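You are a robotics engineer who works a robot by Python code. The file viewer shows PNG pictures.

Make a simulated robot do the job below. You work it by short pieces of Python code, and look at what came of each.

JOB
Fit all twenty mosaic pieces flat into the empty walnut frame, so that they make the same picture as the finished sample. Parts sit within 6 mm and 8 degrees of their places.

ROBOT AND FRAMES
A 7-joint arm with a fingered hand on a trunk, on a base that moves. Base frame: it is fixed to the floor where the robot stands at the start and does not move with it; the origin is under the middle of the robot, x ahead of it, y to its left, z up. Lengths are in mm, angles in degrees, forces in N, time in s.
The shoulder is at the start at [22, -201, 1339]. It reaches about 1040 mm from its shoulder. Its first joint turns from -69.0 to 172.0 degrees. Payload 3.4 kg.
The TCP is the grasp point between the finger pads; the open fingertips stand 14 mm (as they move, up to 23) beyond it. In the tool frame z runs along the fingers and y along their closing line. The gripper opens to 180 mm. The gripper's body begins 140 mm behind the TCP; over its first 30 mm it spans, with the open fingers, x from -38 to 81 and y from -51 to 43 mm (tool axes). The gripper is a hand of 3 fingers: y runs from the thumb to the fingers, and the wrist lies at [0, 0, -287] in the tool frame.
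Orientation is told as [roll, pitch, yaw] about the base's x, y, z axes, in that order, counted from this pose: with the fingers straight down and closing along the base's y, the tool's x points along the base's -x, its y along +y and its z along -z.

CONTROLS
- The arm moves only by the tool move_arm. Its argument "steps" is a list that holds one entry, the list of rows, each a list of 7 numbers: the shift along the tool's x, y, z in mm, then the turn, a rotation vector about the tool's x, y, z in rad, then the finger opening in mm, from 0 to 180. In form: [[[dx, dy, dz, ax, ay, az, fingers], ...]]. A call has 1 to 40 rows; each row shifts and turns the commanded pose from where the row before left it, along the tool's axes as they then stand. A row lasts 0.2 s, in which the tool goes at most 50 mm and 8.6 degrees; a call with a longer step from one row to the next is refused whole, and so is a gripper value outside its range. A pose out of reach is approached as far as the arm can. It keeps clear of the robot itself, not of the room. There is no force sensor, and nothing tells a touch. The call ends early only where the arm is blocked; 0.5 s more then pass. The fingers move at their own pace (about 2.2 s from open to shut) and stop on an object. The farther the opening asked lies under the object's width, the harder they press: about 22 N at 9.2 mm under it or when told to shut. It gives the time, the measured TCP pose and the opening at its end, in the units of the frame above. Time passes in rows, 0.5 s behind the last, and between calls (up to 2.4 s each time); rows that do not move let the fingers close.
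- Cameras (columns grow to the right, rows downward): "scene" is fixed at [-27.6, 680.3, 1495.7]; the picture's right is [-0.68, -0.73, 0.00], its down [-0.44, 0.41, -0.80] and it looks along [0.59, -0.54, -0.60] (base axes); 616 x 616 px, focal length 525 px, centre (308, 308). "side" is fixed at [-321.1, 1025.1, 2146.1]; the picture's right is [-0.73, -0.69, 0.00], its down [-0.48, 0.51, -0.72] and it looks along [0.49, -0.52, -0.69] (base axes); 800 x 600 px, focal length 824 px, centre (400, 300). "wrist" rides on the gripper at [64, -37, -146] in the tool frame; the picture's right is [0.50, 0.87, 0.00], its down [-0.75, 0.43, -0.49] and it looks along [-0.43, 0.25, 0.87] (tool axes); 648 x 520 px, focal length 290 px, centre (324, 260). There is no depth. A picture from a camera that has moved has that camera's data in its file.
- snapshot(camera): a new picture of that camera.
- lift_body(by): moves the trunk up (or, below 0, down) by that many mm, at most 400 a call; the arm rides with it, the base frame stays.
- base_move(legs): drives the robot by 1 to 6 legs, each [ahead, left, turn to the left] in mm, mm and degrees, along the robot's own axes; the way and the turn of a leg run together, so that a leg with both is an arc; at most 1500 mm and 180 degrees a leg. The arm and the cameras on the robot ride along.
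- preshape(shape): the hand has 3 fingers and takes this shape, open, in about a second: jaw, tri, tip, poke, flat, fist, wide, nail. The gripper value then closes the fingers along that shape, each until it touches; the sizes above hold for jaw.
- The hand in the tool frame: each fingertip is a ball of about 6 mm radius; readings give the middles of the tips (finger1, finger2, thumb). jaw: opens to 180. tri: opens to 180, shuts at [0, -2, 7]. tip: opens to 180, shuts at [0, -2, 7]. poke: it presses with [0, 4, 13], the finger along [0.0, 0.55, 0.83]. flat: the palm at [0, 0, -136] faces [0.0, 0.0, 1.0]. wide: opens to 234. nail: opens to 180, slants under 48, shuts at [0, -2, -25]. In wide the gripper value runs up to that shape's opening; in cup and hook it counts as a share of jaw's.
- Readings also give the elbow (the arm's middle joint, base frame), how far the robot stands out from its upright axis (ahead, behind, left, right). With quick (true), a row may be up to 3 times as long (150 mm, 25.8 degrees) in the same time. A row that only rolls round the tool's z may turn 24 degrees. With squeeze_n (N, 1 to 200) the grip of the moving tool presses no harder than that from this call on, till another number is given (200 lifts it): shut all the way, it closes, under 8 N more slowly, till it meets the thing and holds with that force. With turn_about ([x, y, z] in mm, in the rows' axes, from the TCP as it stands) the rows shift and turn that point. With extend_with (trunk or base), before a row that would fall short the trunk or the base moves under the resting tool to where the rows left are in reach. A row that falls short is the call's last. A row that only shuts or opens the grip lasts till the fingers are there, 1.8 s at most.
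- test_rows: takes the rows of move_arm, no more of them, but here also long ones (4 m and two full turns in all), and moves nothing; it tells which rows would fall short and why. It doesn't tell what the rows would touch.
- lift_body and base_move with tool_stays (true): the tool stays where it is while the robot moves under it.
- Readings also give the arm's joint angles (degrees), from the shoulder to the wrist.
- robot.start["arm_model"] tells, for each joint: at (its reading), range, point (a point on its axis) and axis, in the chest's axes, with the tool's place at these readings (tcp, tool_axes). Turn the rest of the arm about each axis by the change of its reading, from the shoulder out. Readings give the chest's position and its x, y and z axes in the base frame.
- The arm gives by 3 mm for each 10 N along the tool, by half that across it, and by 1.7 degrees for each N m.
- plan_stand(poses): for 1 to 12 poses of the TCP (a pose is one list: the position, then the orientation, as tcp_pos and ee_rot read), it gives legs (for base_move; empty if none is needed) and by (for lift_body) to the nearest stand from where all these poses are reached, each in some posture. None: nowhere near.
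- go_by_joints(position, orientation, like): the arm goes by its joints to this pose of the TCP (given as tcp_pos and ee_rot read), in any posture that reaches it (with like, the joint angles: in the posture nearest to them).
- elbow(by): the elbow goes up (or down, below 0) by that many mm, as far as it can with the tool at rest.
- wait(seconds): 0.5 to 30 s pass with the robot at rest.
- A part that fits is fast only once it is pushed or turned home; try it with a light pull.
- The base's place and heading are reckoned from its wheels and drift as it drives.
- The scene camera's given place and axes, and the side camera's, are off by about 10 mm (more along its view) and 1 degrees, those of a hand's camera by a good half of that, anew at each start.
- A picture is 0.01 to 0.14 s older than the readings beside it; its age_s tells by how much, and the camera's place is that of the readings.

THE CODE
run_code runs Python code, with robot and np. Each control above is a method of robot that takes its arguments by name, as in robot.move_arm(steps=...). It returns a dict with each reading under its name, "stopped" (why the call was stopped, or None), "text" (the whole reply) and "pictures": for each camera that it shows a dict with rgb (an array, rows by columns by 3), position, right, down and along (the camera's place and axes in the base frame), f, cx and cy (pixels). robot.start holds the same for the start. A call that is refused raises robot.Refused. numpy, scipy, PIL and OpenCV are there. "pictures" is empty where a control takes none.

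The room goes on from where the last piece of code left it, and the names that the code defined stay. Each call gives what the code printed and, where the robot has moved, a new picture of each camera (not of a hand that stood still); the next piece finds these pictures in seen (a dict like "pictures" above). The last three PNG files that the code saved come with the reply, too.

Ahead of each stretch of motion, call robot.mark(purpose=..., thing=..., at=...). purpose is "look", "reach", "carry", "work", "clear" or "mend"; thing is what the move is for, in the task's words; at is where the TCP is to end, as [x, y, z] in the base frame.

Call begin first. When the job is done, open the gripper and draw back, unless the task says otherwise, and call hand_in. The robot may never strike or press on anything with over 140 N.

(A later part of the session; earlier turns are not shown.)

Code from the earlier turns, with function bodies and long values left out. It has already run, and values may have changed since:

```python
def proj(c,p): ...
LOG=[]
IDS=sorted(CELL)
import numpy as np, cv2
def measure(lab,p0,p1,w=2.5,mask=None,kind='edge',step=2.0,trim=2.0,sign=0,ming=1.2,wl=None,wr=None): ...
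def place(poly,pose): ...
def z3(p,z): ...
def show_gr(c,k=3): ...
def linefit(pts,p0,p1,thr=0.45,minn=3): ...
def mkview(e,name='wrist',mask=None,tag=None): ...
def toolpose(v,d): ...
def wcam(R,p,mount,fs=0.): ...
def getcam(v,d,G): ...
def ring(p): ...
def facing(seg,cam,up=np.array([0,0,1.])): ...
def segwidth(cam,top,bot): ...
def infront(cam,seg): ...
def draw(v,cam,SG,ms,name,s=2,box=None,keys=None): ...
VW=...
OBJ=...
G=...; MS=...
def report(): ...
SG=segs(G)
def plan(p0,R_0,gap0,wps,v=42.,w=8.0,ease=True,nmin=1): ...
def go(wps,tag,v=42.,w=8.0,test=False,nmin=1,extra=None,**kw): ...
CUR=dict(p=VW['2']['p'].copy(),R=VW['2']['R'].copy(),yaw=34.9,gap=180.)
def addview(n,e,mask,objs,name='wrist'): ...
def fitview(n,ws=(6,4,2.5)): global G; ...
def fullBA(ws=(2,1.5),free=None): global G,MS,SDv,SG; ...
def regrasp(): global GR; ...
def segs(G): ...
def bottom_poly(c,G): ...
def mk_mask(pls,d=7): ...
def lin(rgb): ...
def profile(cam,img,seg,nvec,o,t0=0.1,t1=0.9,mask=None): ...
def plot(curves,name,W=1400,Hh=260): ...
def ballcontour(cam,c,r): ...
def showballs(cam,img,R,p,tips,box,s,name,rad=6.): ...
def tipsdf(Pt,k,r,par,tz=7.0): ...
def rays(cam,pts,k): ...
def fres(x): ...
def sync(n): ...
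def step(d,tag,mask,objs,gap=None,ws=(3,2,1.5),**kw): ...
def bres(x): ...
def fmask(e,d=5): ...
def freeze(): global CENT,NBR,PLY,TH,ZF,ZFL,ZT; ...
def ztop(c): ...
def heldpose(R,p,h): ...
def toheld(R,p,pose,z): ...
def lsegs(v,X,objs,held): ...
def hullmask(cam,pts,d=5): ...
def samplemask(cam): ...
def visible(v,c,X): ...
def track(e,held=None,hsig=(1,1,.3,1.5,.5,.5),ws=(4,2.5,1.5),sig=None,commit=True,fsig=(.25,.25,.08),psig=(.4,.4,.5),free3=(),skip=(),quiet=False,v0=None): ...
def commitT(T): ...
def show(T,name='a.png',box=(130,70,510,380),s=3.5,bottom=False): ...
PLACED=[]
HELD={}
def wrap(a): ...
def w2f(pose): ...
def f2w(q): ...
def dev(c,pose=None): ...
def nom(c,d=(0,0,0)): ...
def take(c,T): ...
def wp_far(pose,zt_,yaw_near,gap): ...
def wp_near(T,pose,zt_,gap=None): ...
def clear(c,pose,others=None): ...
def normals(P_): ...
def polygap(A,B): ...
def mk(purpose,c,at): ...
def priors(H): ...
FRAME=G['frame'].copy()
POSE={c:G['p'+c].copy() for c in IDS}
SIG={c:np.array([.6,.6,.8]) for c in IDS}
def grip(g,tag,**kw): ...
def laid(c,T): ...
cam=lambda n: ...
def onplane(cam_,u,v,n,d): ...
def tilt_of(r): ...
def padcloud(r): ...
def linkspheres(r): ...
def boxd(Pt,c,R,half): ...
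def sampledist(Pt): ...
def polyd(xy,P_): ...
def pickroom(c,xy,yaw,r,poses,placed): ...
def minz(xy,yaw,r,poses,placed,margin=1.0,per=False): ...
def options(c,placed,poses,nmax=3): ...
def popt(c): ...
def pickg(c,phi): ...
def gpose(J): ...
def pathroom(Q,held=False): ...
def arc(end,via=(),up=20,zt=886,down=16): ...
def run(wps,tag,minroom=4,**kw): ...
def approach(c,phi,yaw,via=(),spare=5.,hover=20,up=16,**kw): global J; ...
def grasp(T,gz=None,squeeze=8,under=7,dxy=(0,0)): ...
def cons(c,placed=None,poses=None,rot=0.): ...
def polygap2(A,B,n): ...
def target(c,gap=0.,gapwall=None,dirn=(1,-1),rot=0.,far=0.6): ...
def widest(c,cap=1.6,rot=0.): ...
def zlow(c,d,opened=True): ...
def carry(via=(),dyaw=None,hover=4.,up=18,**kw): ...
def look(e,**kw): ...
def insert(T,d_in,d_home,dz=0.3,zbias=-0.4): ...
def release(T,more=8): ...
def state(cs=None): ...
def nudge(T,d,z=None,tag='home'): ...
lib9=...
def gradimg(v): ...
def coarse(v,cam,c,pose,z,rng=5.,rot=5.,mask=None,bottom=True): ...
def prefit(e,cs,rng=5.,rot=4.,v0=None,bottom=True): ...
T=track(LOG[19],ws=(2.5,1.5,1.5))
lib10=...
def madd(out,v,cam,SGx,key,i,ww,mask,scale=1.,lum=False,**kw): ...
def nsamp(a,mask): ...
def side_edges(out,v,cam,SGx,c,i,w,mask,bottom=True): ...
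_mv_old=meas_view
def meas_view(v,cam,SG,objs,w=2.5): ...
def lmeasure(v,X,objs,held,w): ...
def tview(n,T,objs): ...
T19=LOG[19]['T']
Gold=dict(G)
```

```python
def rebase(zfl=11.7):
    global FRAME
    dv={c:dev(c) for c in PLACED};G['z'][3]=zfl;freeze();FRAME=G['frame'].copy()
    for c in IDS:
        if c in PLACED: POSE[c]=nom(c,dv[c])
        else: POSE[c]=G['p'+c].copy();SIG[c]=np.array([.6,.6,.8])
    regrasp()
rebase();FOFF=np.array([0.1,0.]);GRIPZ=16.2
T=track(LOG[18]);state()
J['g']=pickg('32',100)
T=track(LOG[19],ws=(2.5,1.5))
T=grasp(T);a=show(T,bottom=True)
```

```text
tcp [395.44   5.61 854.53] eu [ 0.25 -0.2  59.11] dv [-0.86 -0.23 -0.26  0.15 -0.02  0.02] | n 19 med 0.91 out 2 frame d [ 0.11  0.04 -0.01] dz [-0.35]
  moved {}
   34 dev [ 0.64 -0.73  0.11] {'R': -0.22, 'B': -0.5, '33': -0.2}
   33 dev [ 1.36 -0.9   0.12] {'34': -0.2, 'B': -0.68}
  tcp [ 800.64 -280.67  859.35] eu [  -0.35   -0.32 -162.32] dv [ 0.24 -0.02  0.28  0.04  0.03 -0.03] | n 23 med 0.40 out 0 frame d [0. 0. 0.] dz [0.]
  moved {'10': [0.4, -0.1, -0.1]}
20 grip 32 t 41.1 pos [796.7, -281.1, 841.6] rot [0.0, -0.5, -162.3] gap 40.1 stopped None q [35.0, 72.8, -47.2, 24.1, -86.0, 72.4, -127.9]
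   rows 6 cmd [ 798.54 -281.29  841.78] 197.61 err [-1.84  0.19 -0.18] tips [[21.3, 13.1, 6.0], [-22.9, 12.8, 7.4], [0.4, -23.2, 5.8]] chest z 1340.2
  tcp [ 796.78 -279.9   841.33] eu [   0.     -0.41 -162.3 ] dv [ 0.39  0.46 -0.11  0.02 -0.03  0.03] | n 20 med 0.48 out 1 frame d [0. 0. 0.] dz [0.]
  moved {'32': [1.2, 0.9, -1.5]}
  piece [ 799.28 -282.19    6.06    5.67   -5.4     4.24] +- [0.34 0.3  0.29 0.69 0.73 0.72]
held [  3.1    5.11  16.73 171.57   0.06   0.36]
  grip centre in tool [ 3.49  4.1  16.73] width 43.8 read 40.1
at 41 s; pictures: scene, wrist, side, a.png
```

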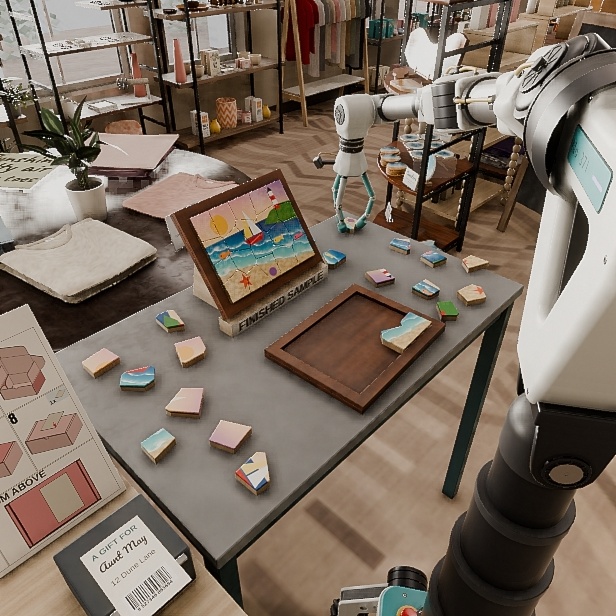

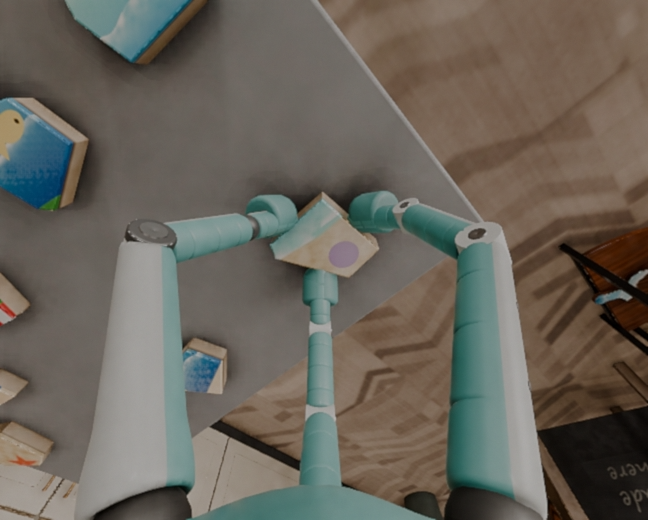

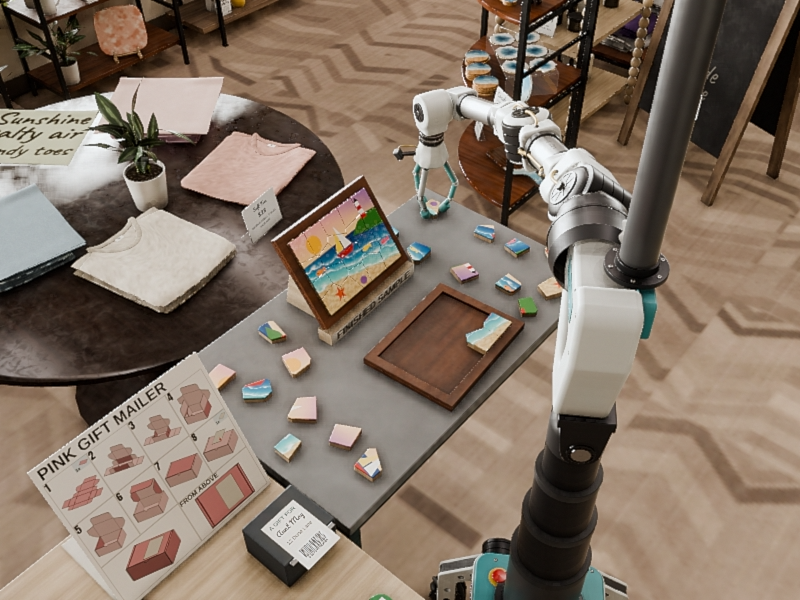

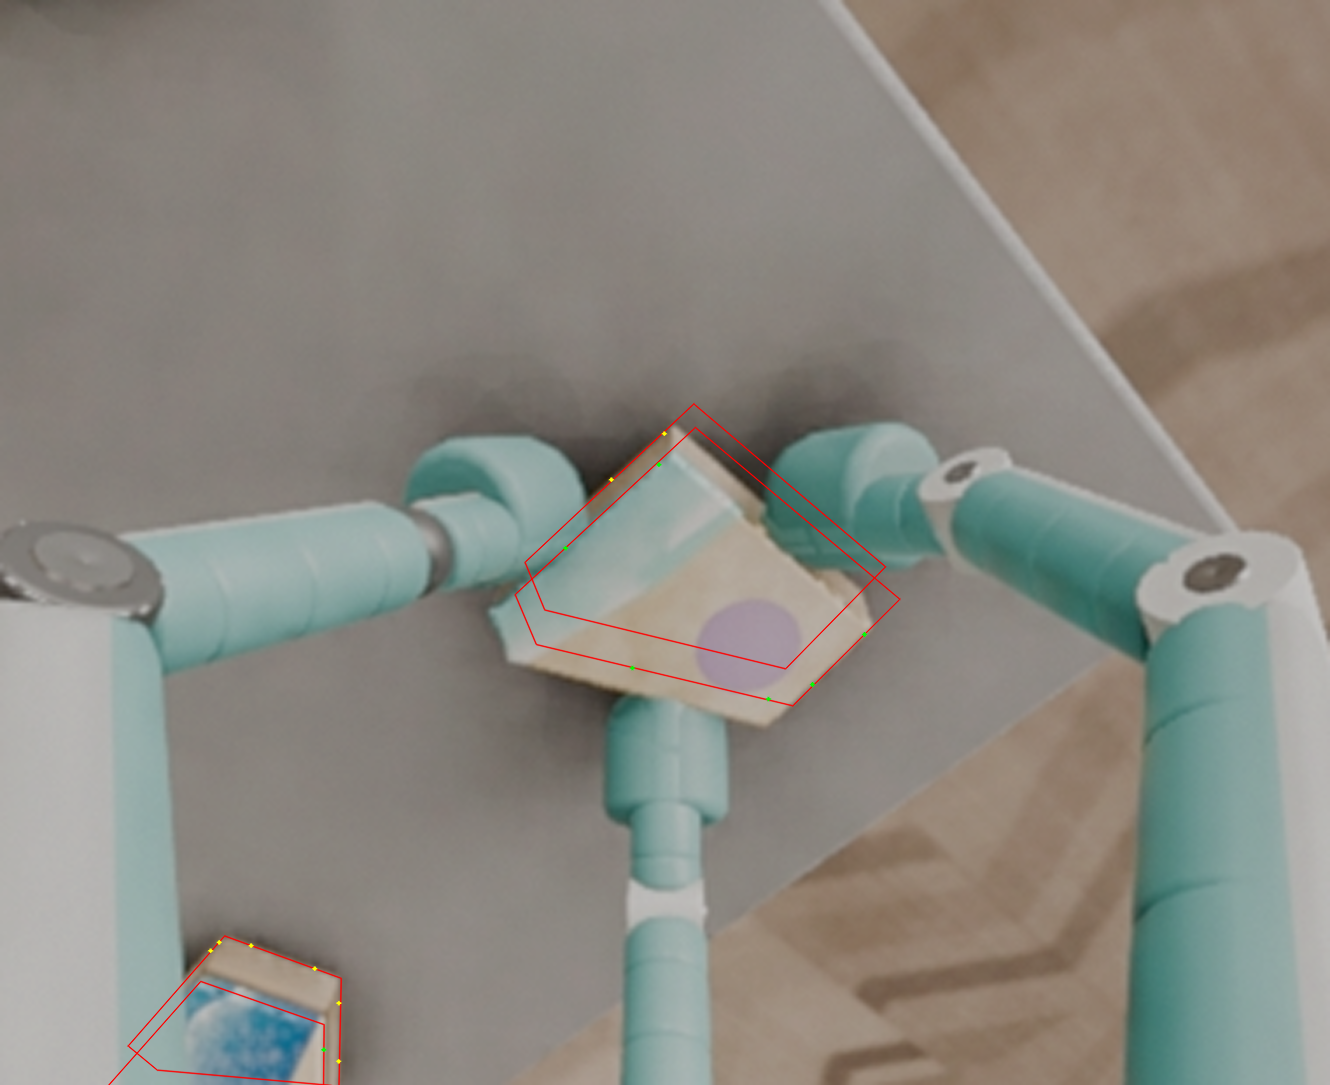

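```python
def aftergrip(e,p0=None):
    c=J['c']
    if p0 is not None: POSE[c]=p0.copy()
    T=track(e,skip=[c],quiet=True,commit=False,ws=(2.5,1.5));v0=T['X']['v'];prefit(e,[c],4,7,v0)
    T=track(e,sig={c:(1,1,1.5)},free3=[c],ws=(2,1.5),v0=v0,commit=False,quiet=True);print('  free fit z,tilt',T['X'][c][3:],'+-',T['SD'][c][3:])
    T=track(e,sig={c:(1,1,1.5)},ws=(2,1.5),v0=v0);take(c,T)
    cg=(T['R'].T@(np.r_[place(J['g']['c'][None],POSE[c])[0],ztop(c)]-T['p']));print('  grip centre in tool',cg,'width %.1f read %.1f'%(2*(J['g']['r']-6),e['finger_gap']),'edges',sum(m[0][1:]==c for m in T['ms']))
    return T
def grasp(T,gz=None,squeeze=8,under=7,dxy=(0,0)):
    c=J['c'];xy,y=gpose(J);E=T['e']['cmd']['p']-T['p'];ey=wrap(T['e']['cmd']['yaw']-T['eu'][2]);z=ZT+TH+(gz or GRIPZ)-0.5
    p=np.r_[xy+dxy,z]+E;J['shut']=2*(J['g']['r']-6)-under;g_=CUR['gap']
    e=go([(p[0],p[1],p[2]+11,y+ey,g_),(*p,y+ey,g_)],'grip '+c,v=20,extra=[g_,J['shut']],squeeze_n=squeeze)
    return aftergrip(e)
def approach(c,phi,yaw,via=(),spare=5.,hover=20,up=16,**kw):
    global J
    J=dict(c=c,g=pickg(c,phi),yaw=yaw);xy,y=gpose(J);J['yaw']=y;J['open']=2*(J['g']['r']+spare-6)
    print('room',pickroom(c,xy,y,J['g']['r']+spare,POSE,PLACED),'yaw',y,'open',J['open'])
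    mk('reach',c,(*xy,ZT+TH+GRIPZ))
    e=run(arc((*xy,ZT+TH+GRIPZ+hover,y,J['open']),via,up=up),'above '+c,**kw)
    if e:
        T=track(e,skip=[c],quiet=True,commit=False,ws=(4,2.5,1.5));v0=T['X']['v'];prefit(e,[c],4,4,v0)
        return track(e,ws=(2,1.5),sig={c:(1,1,1.5)},v0=v0)
T=aftergrip(LOG[20],LOG[19]['T']['X']['32']);print(POSE['32']-LOG[19]['T']['X']['32']);a=show(T,bottom=True)
```

```text
coarse 32 [-2.8 -1.2  1. ]
  free fit z,tilt [ 1.32 -0.49  0.44] +- [0.59 0.57 0.55]
  tcp [ 796.63 -279.84  840.84] eu [  -0.06   -0.51 -162.29] dv [ 0.25  0.52 -0.6   0.05  0.08  0.04] | n 19 med 0.60 out 1 frame d [0. 0. 0.] dz [0.]
  moved {'32': [-0.1, 0.4, -0.5]}
held [ -2.43   3.45  15.98 170.34  -0.06   0.51]
  grip centre in tool [-2.02  2.45 15.98] width 43.8 read 40.1 edges 6
[-2.89 -0.8   0.49]
at 41 s; pictures: a.png
```

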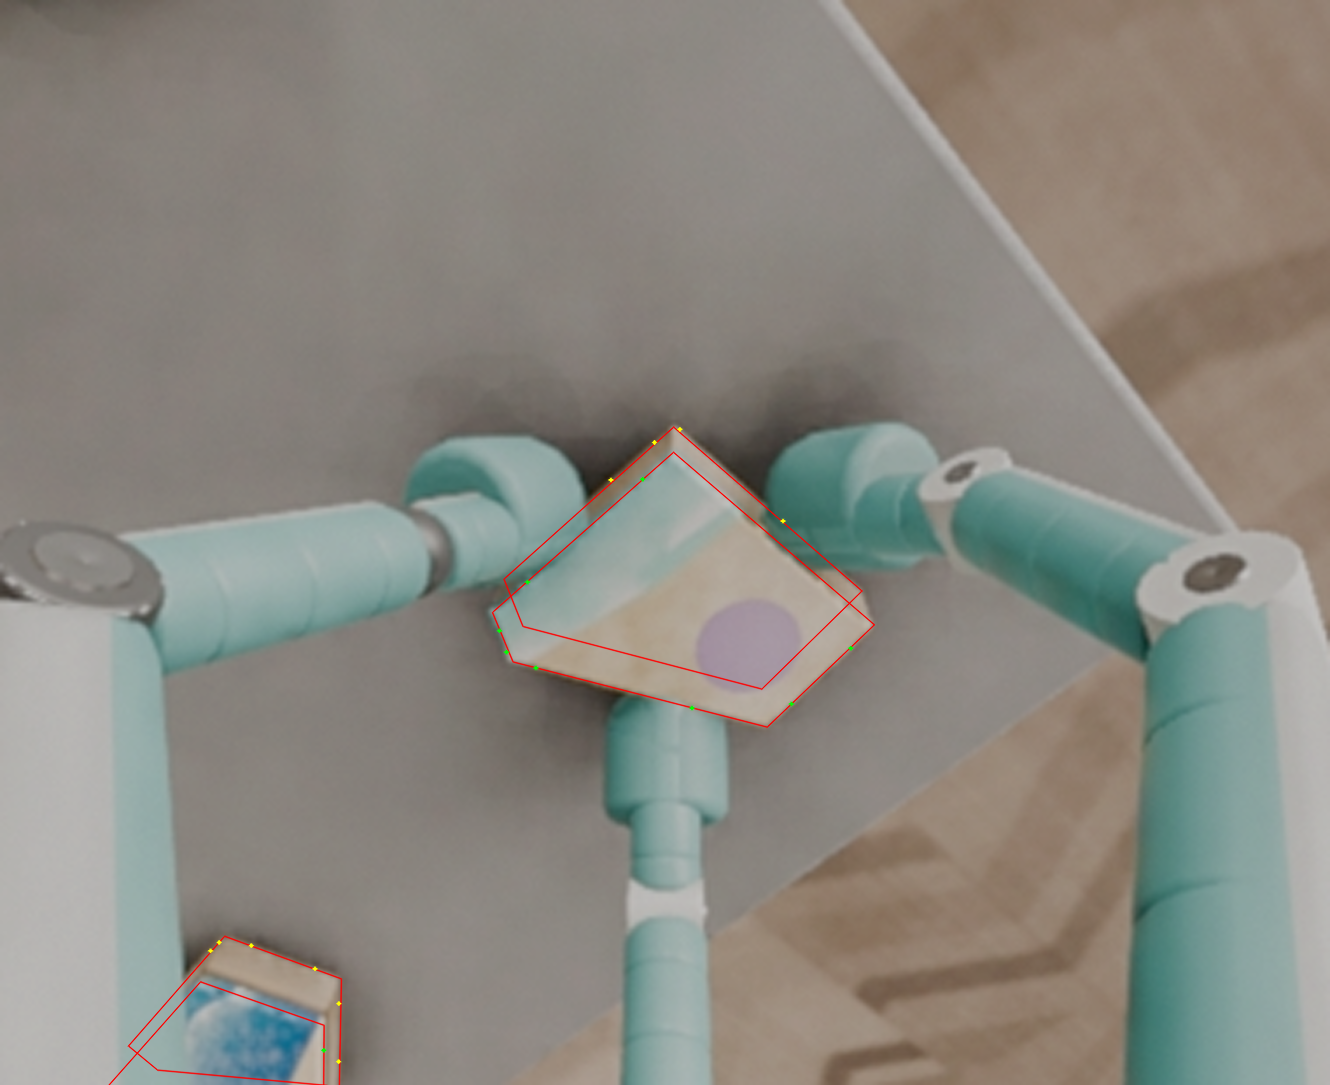

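```python
def look(e,**kw):
    c=J['c'];kw.setdefault('hsig',(1,1,.6,1.5,.7,.7));kw.setdefault('ws',(3,2,1.5));T=track(e,held=c,**kw);print('  dev',dev(c,T['hw']),'gaps',clear(c,T['hw']),'bottom over floor %.1f'%(T['hz']-TH-ZT-ZFL));return T
T=carry()
if T: a=show(T,bottom=True);state()
```

```text
entry [0.33 1.32 0.  ] gap 1.60 home [ 1.88 -0.28  0.  ]
21 hover 32 t 45.7 pos [401.1, 56.6, 870.4] rot [0.2, -0.2, 105.8] gap 39.5 stopped None q [2.7, 92.8, -41.0, 136.0, -118.0, 62.2, 71.0]
   rows 16 cmd [402.16  54.65 870.64] 105.91 err [-1.06  1.95 -0.24] tips [[21.7, 13.8, 7.1], [-23.5, 13.5, 7.1], [0.2, -22.3, 6.2]] chest z 1340.5
  tcp [400.73  56.14 870.72] eu [  0.28  -0.14 105.88] dv [ 0.19 -0.51 -0.43 -0.08  0.04  0.06] | n 33 med 0.61 out 3 frame d [ 0.02  0.01 -0.05] dz [0.3]
  held [ -1.86   4.54  14.93 170.09   1.16   0.24] +- [0.15 0.11 0.32 0.26 0.36 0.43] change [ 0.57  1.09 -1.05 -0.25  1.22 -0.27] edges 5 
   world [395.78  56.7  -84.03] top 855.81 lean [-0.87 -0.14]
  moved {}
  dev [-0.52 -1.02 -0.22] gaps {'33': 2.47, 'B': -0.81} bottom over floor 19.2
   34 dev [ 0.51 -0.62  0.21] {'R': -0.13, 'B': -0.44, '33': -0.55}
   33 dev [ 1.57 -0.96  0.22] {'34': -0.55, 'B': -0.78}
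at 46 s; pictures: scene, wrist, side, a.png
```

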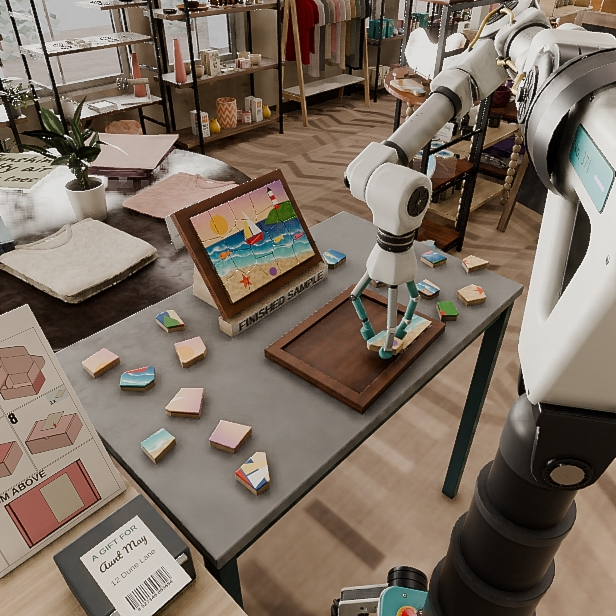

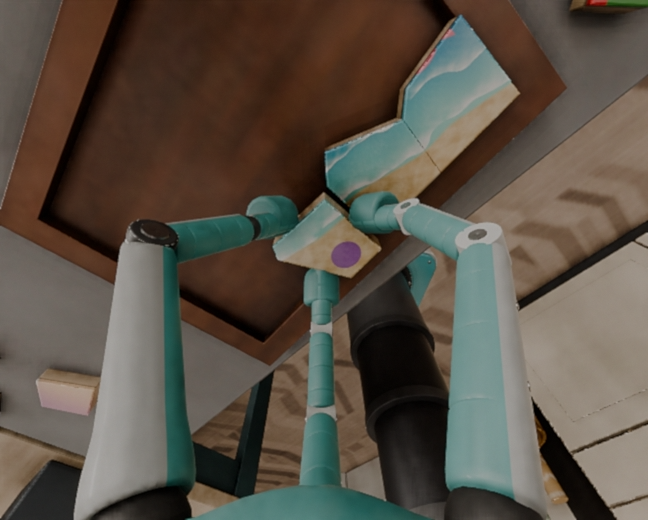

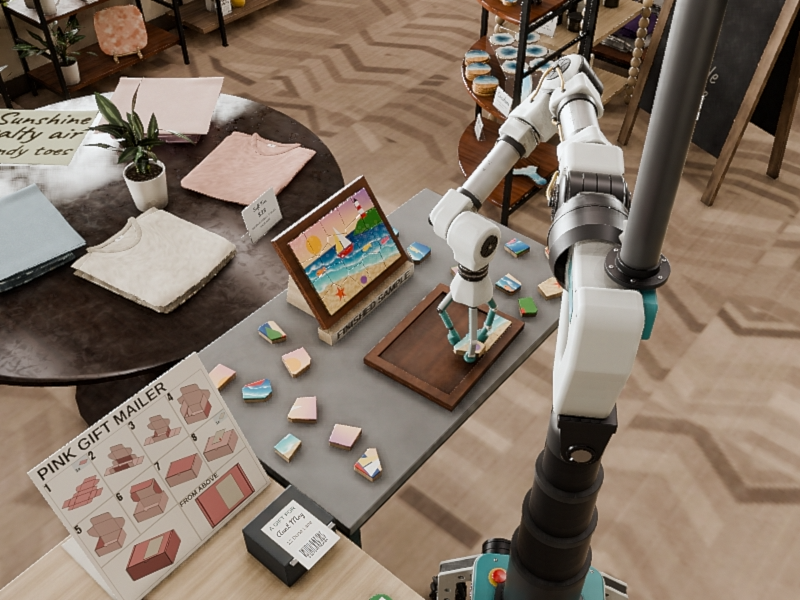

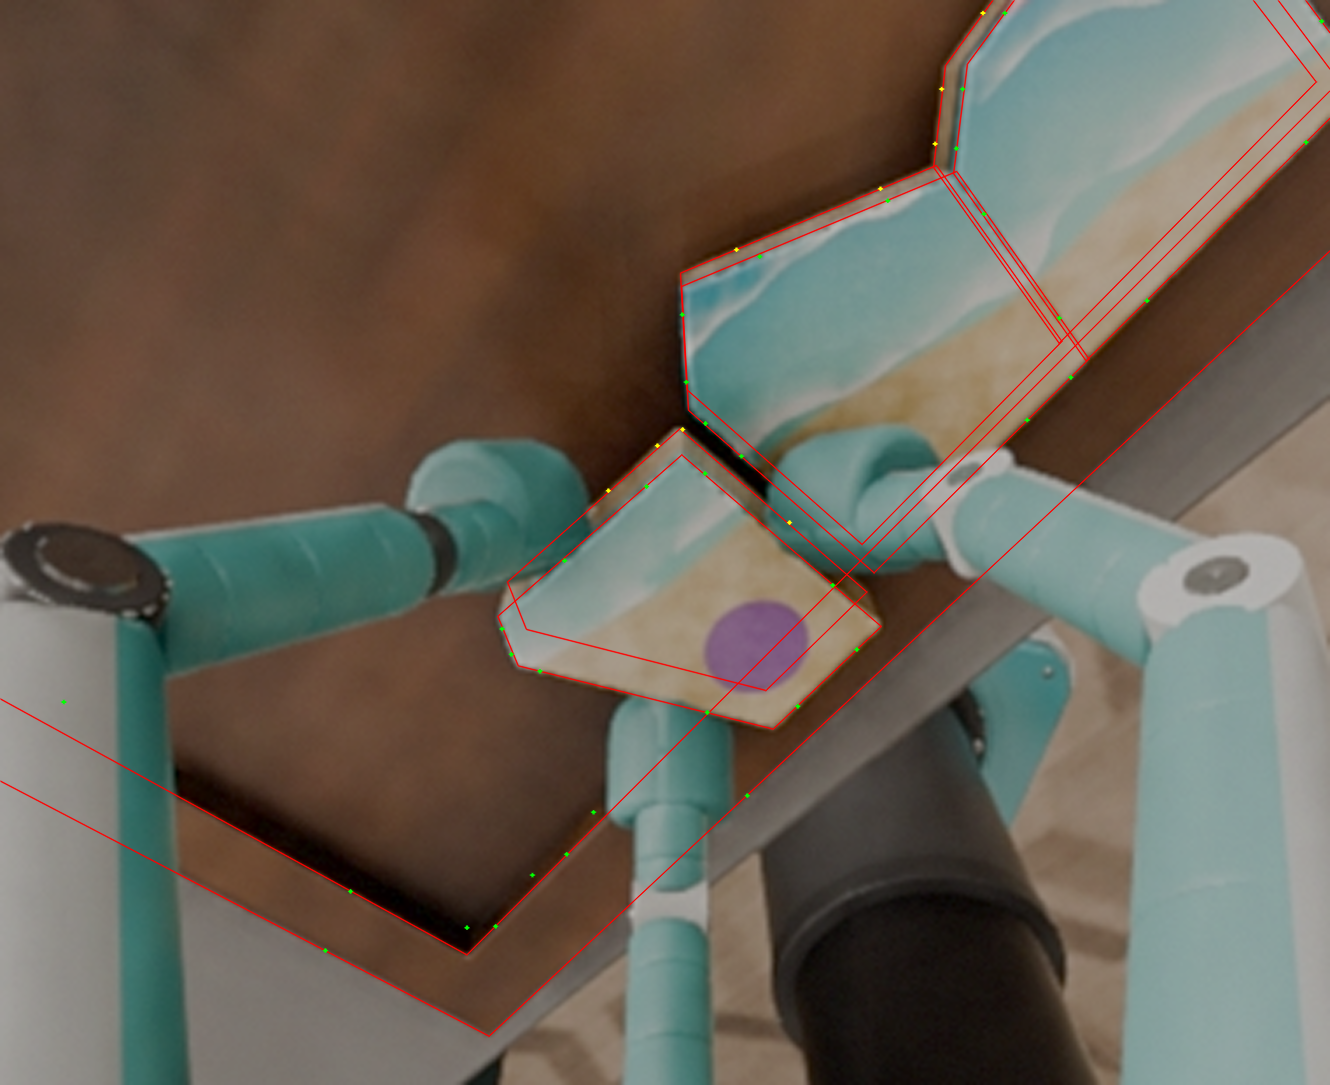

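```python
d_home=target('32',-0.45,0.15);d_in=d_home-[1.7,0,0];print(d_in,d_home)
T=insert(T,d_in,d_home,dz=0.2,zbias=-0.2);state();a=show(T,bottom=True)
```

```text
[ 0.81 -0.13  0.  ] [ 2.51 -0.13  0.  ]
release top 847.1 drop 10.6
22 in 32 t 46.6 pos [401.9, 53.6, 861.6] rot [0.2, 0.0, 105.9] gap 39.8 stopped None q [2.1, 92.2, -41.7, 135.0, -119.1, 61.4, 70.7]
   rows 3 tips [[21.3, 13.8, 6.5], [-23.5, 13.5, 7.1], [0.2, -22.3, 6.2]]
  tcp [401.71  53.77 861.66] eu [  0.21  -0.1  105.89] dv [0.54 0.37 0.03 0.06 0.06 0.01] | n 31 med 0.46 out 3 frame d [-0.02 -0.01 -0.01] dz [0.48]
  held [ -2.07   4.26  14.37 169.62   1.25   0.68] +- [0.15 0.11 0.32 0.24 0.34 0.42] change [-0.22 -0.27 -0.56 -0.47  0.09  0.43] edges 5 
   world [396.98  54.61 -84.5 ] top 847.31 lean [-1.15  0.27]
  moved {'33': [-0.1, 0.0, 0.4]}
  dev [ 1.71 -0.02 -0.68] gaps {'33': -0.05, 'B': 0.03} bottom over floor 10.7
   34 dev [ 0.44 -0.58  0.12] {'R': -0.03, 'B': -0.37, '33': -0.83}
   33 dev [ 1.53 -1.02  0.67] {'34': -0.83, 'B': -1.05}
at 47 s; pictures: scene, wrist, side, a.png
```

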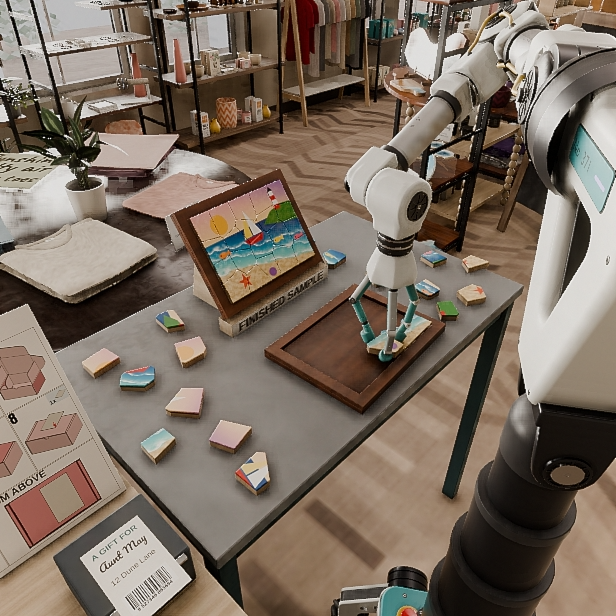

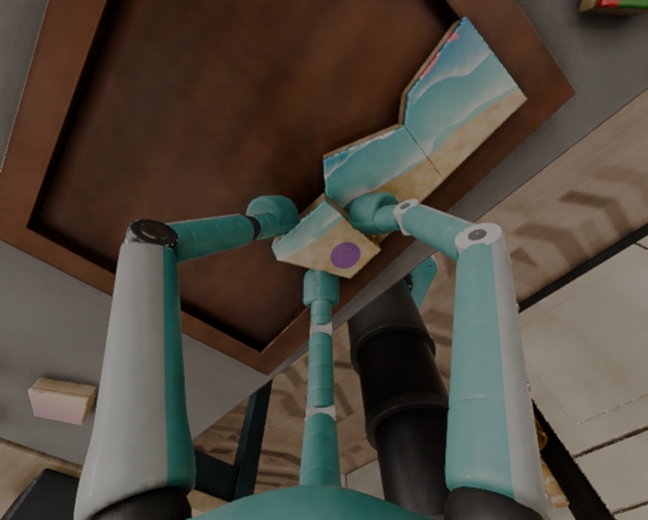

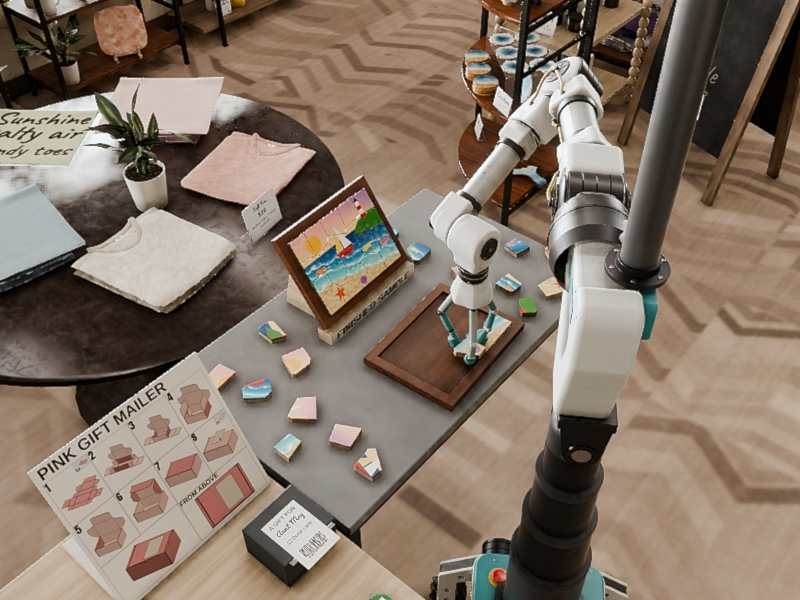

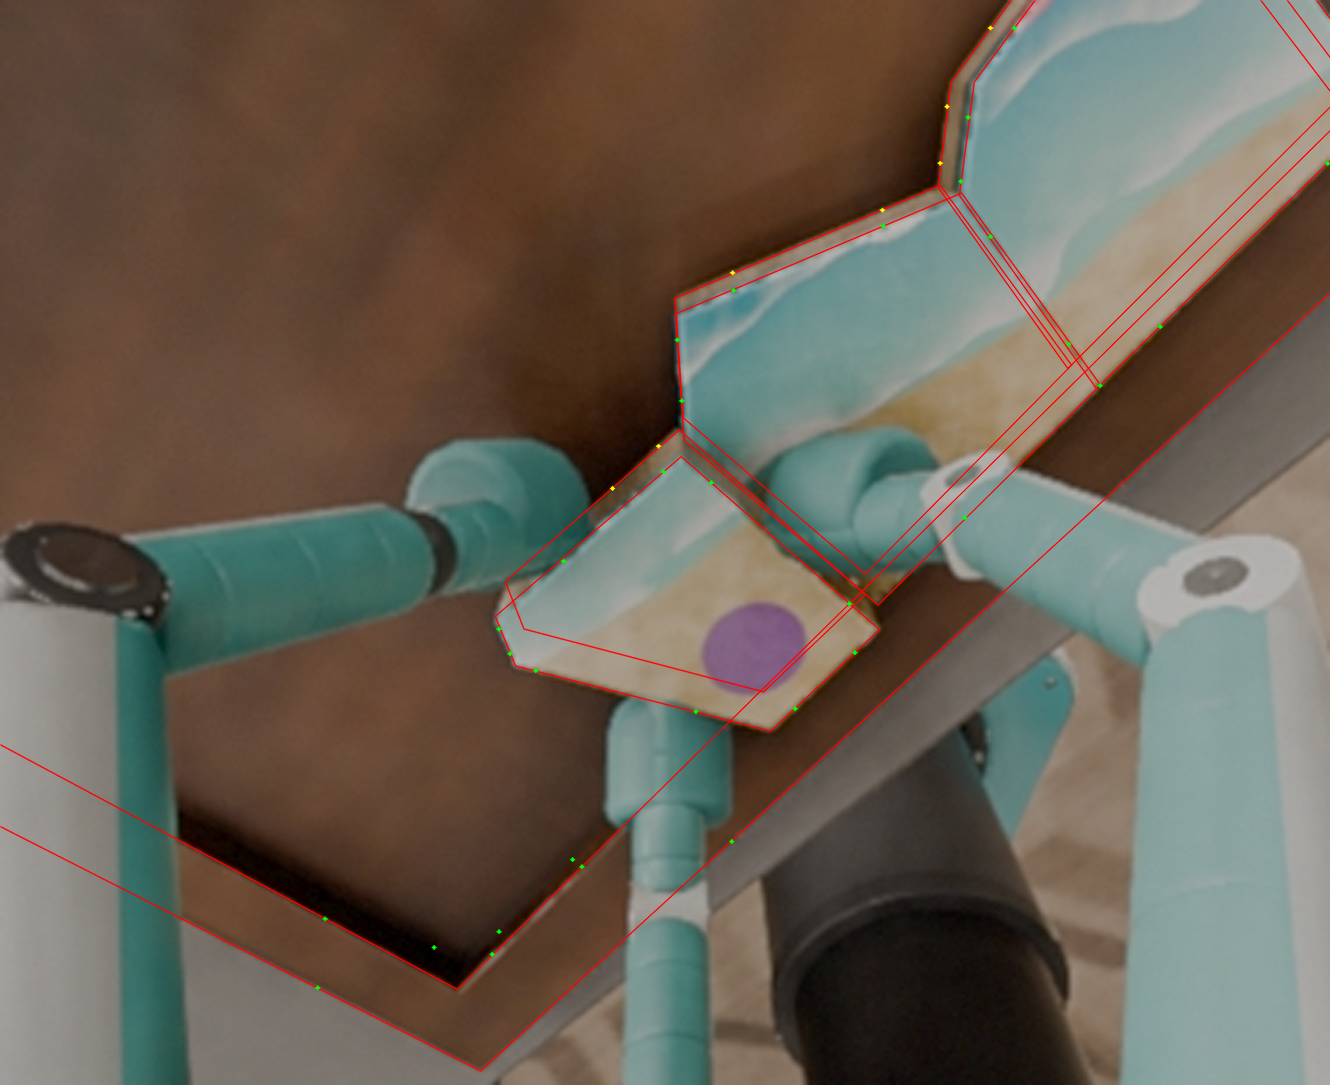

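```python
def release(T,more=8):
    c=J['c'];mk('clear',c,CUR['p']);e=grip(2*(J['g']['r']-6)+more-4,'open '+c);laid(c,T);HELD.pop('c',None);v0=T['X']['v']+np.r_[T['v']['p']-mkview(e)['p'],0,0,0]
    T=track(e,sig={c:(2,2,3)},free3=[c],commit=False,quiet=True,ws=(4,3,2,1.5),v0=v0);print('  free fit',dev(c,T['X'][c][:3]),'z,tilt',T['X'][c][3:],'+-',T['SD'][c][3:],'dz',T['X']['dz'])
    T=track(e,sig={c:(2,2,3)},ws=(4,3,2,1.5),v0=v0);state([c]);return T
T=release(T);state();a=show(T,bottom=False)
```

```text
23 open 32 t 47.8 pos [401.1, 52.7, 861.0] rot [0.3, -0.2, 105.8] gap 46.8 stopped None q [2.0, 92.5, -41.8, 135.0, -119.0, 61.1, 70.6]
   tips [[23.4, 14.8, 5.7], [-24.6, 15.3, 7.1], [0.5, -26.4, 6.8]]
  free fit [1.45 0.74 0.19] z,tilt [-0.32  1.57  0.91] +- [0.58 0.55 0.96] dz [0.45]
  tcp [401.61  52.69 861.63] eu [  0.28  -0.1  105.89] dv [ 0.28 -0.23  0.28 -0.11  0.04  0.05] | n 31 med 0.43 out 5 frame d [-0.03  0.03 -0.02] dz [0.31]
  moved {'32': [1.1, 0.4, 1.7]}
   32 dev [1.47 1.14 1.  ] {'33': 0.37, 'B': 1.26}
   34 dev [ 0.59 -0.6   0.2 ] {'R': -0.21, 'B': -0.41, '33': -0.54}
   33 dev [ 1.53 -0.96  0.44] {'34': -0.54, 'B': -0.89, '32': 0.37}
   32 dev [1.47 1.14 1.  ] {'33': 0.37, 'B': 1.26}
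at 48 s; pictures: scene, wrist, side, a.png
```

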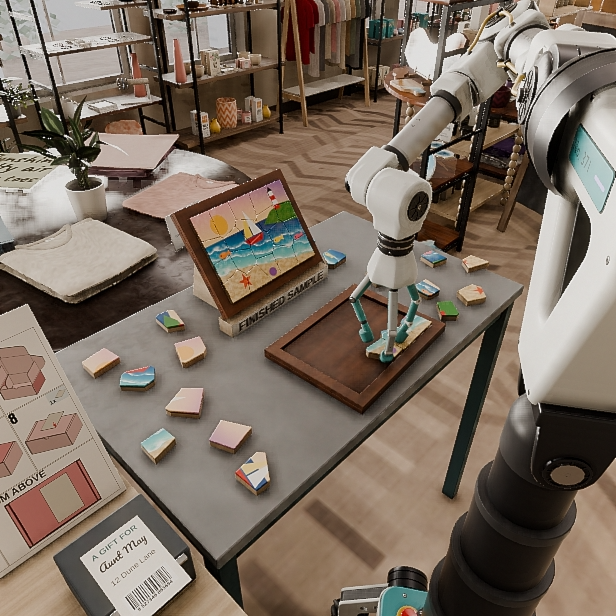

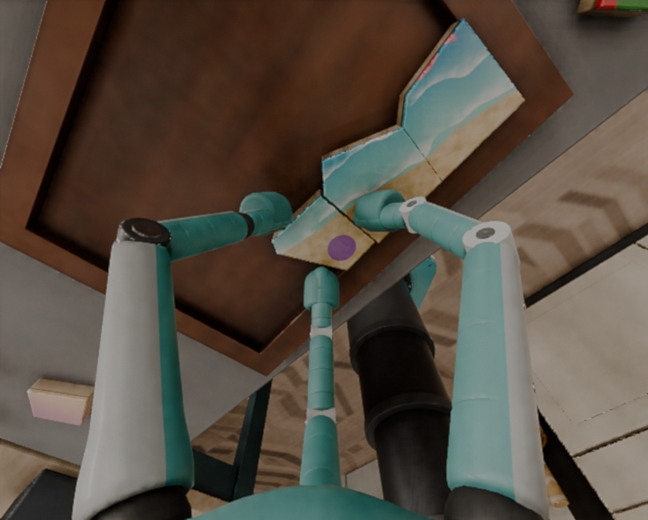

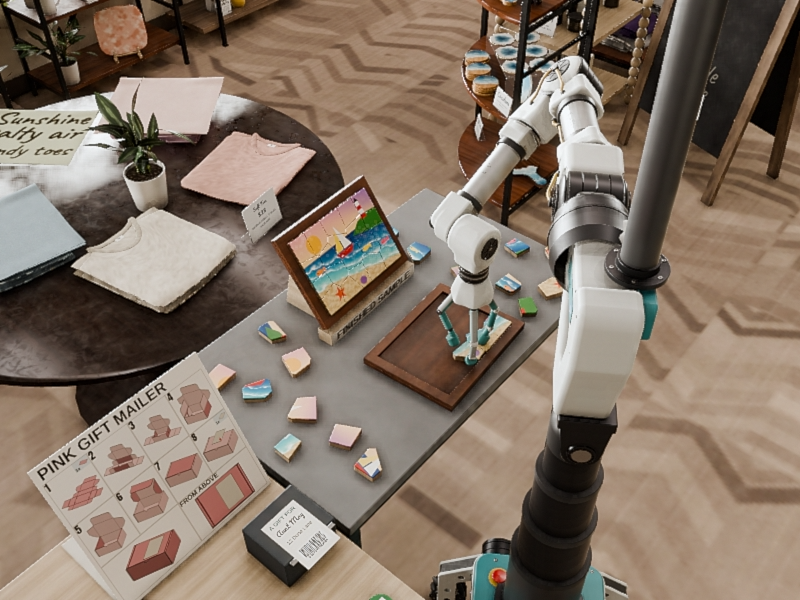

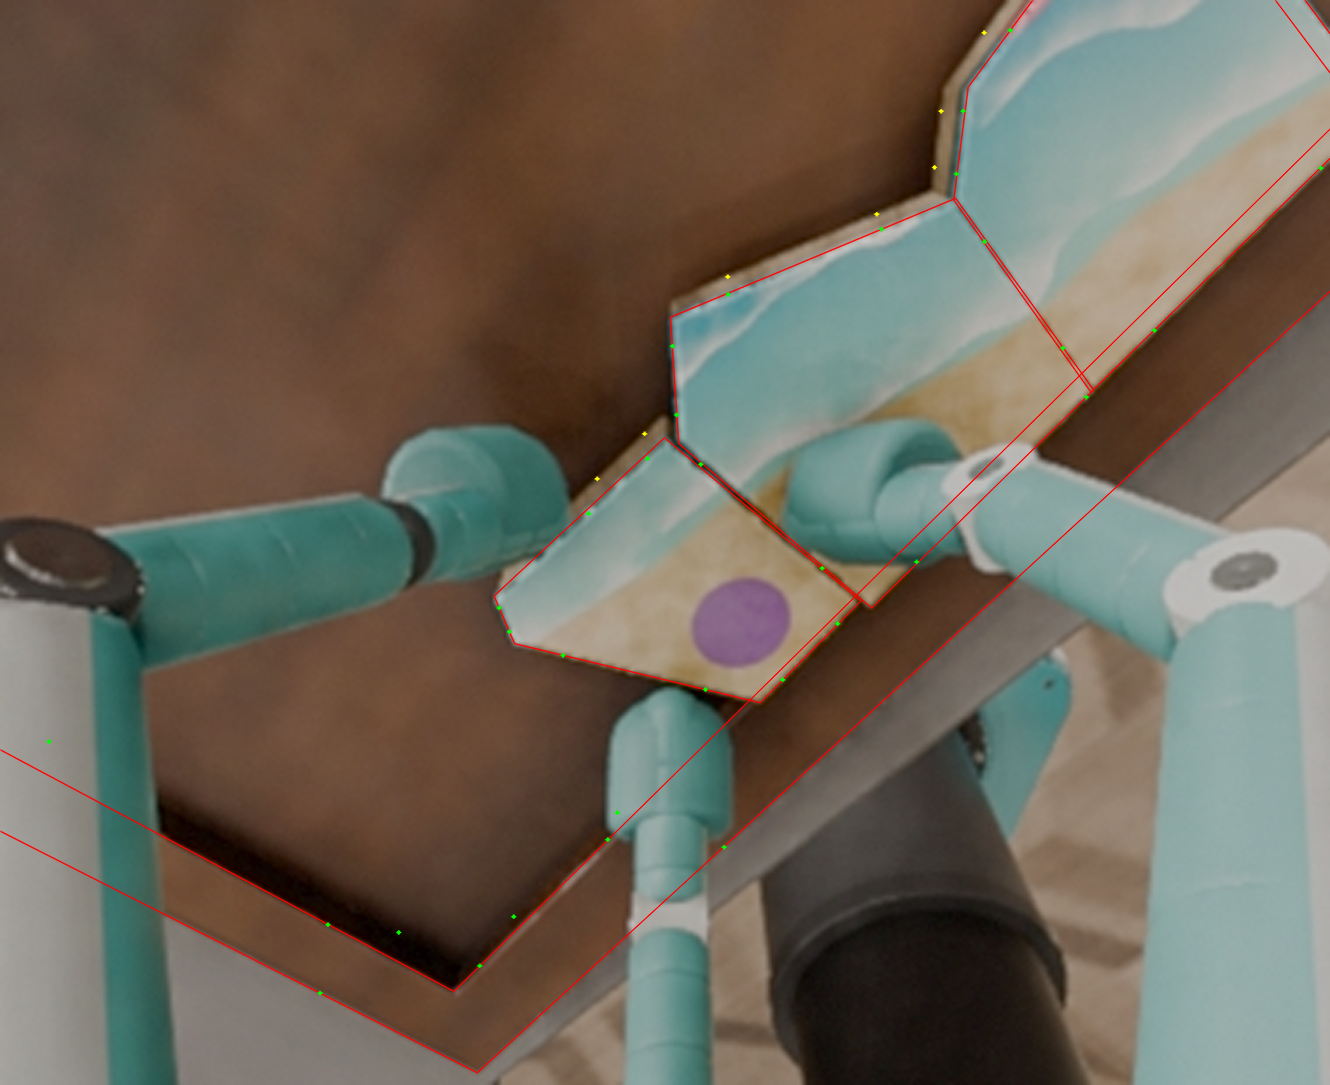

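```python
show_gr('31',2)
T=approach('31',37,139,spare=6)
if T: a=show(T,bottom=True);print(T['e']['elbow'])
```

```text
31 score 21 phi 33 r 28.4 mg 4.6 need 3 [-2.03  1.79] [10.11  9.56  3.  ]
31 score 37 phi 46 r 29.3 mg 5.3 need 19 [-0.82  1.57] [23.11  3.44 16.  ]
room (np.float64(10.973901219432758), '24') yaw 138.8898743053848 open 57.00783148248581
24 above 31 t 51.6 pos [459.7, -361.0, 860.9] rot [0.1, 0.2, 139.0] gap 56.2 stopped None q [48.2, 121.8, -117.5, 91.6, -50.9, 30.6, -73.1]
   rows 13 cmd [ 461.08 -361.54  861.08] 138.89 err [-1.38  0.54 -0.18] tips [[30.5, 16.4, 7.0], [-29.5, 17.5, 6.9], [0.1, -34.2, 8.2]] chest z 1339.4
  coarse 31 [0. 0. 1.]
  tcp [ 459.57 -361.66  861.92] eu [  0.04   0.27 139.03] dv [-0.02 -0.51  0.86 -0.03 -0.04 -0.  ] | n 26 med 0.49 out 3 frame d [ 0.07 -0.    0.03] dz [0.]
  moved {'31': [0.1, -0.3, -0.7]}
[257.6, -307.5, 1448.6]
at 52 s; pictures: scene, wrist, side, a.png
```

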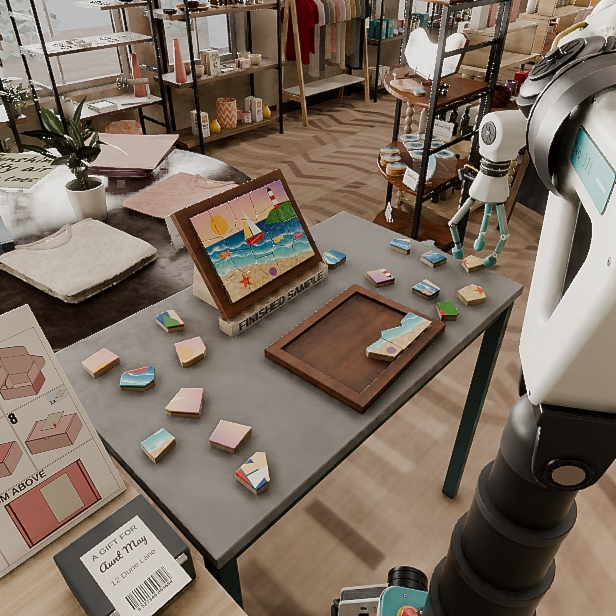

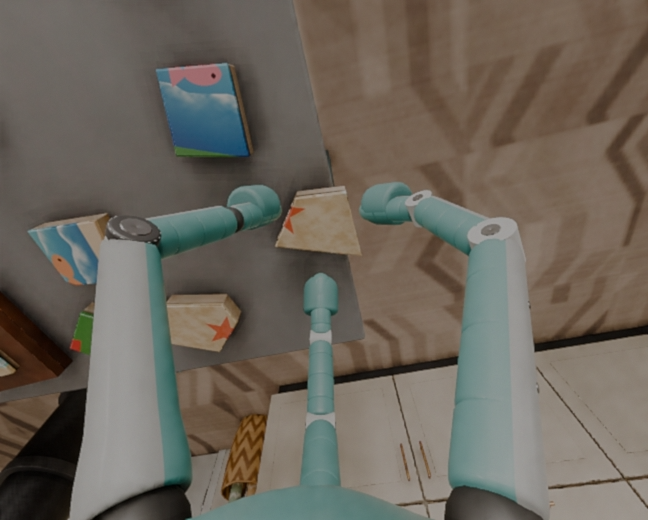

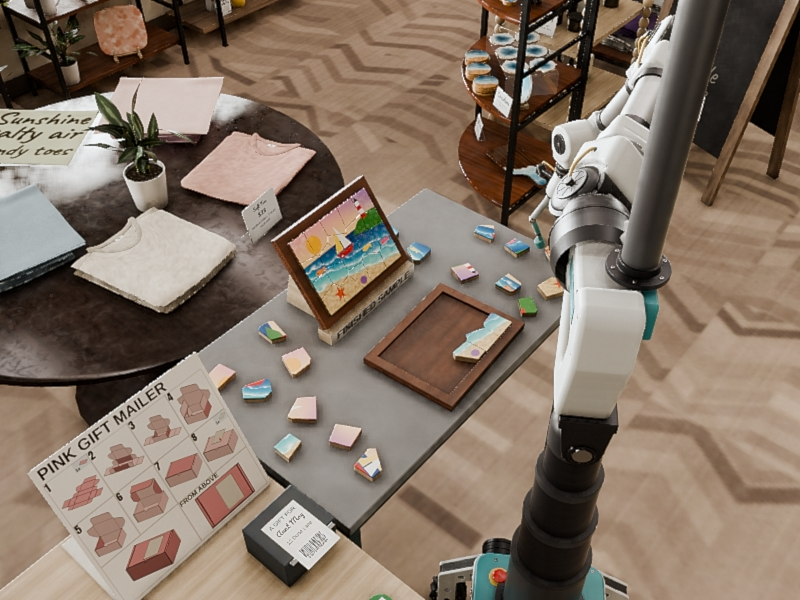

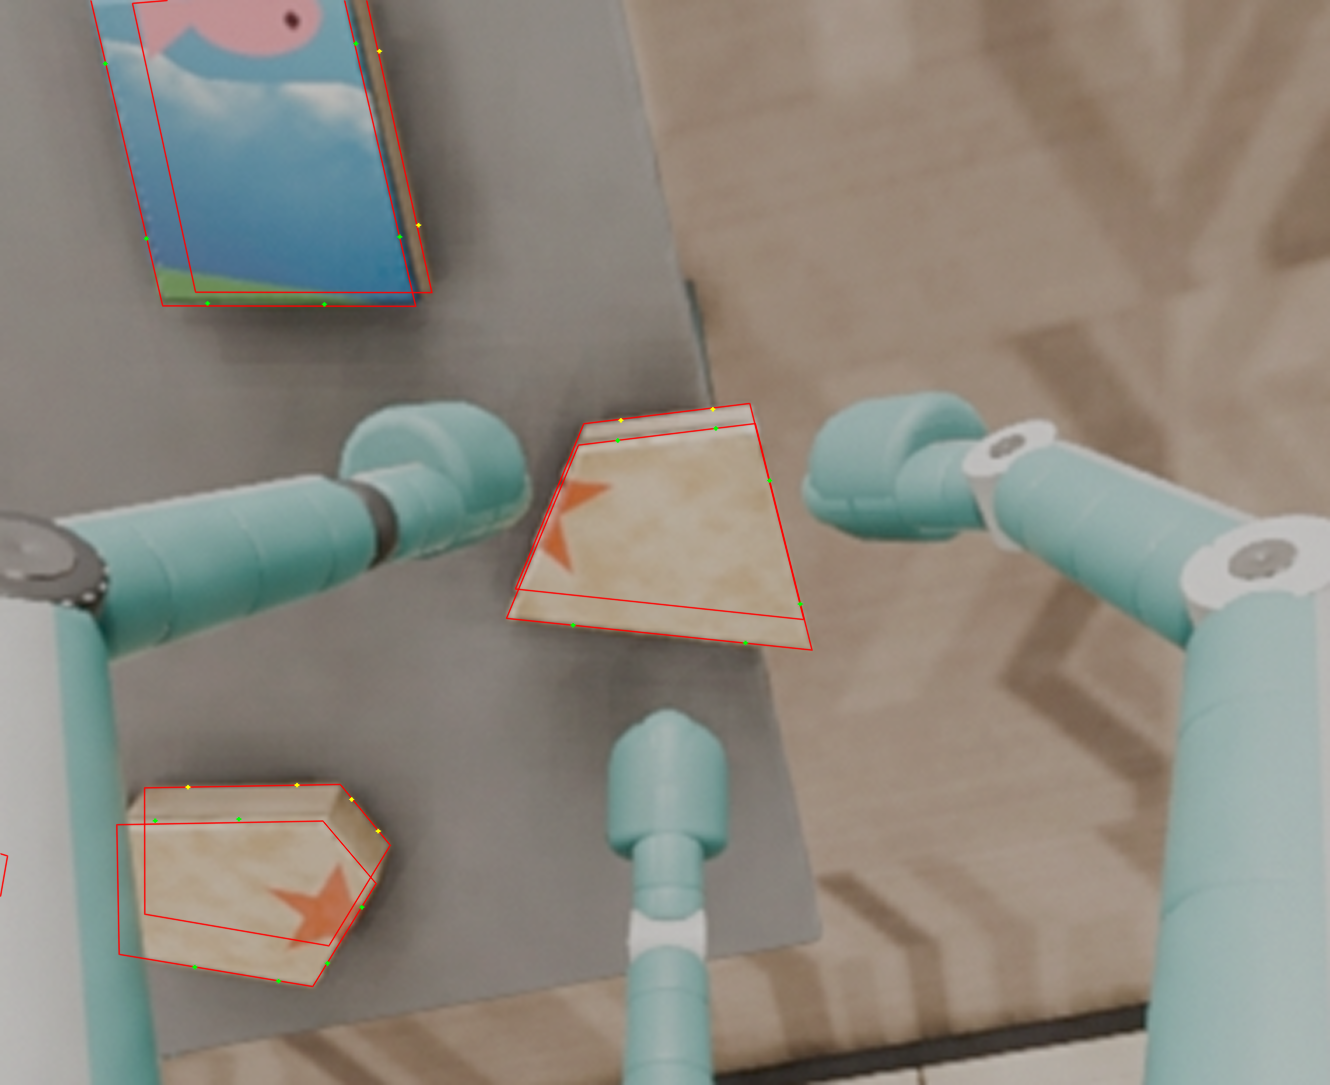

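```python
tview('24',T,['frame','31','30','24','10','14'])
T=grasp(T);a=show(T,bottom=True)
```

```text
25 grip 31 t 54.1 pos [461.0, -361.0, 839.2] rot [0.0, 0.0, 139.0] gap 41.8 stopped None q [50.3, 119.2, -120.8, 89.5, -49.7, 29.0, -74.0]
   rows 6 cmd [ 462.67 -361.68  839.73] 139.03 err [-1.67  0.68 -0.53] tips [[23.2, 13.7, 7.3], [-23.0, 13.2, 7.4], [-0.2, -24.0, 6.9]] chest z 1339.4
  coarse 31 [-0.8  0.   1. ]
  free fit z,tilt [-0.75 -1.76 -0.2 ] +- [1.89 1.57 1.16]
  tcp [ 461.16 -361.67  839.58] eu [ -0.04   0.04 139.03] dv [ 0.48 -0.54  0.22 -0.02 -0.06  0.02] | n 27 med 0.41 out 3 frame d [0.02 0.07 0.  ] dz [0.]
  moved {'31': [0.2, 0.1, -0.4]}
held [ -1.31   2.63  14.71 113.71  -0.04  -0.04]
  grip centre in tool [-0.4   0.42 14.71] width 45.0 read 41.8 edges 4
at 54 s; pictures: scene, wrist, side, a.png
```

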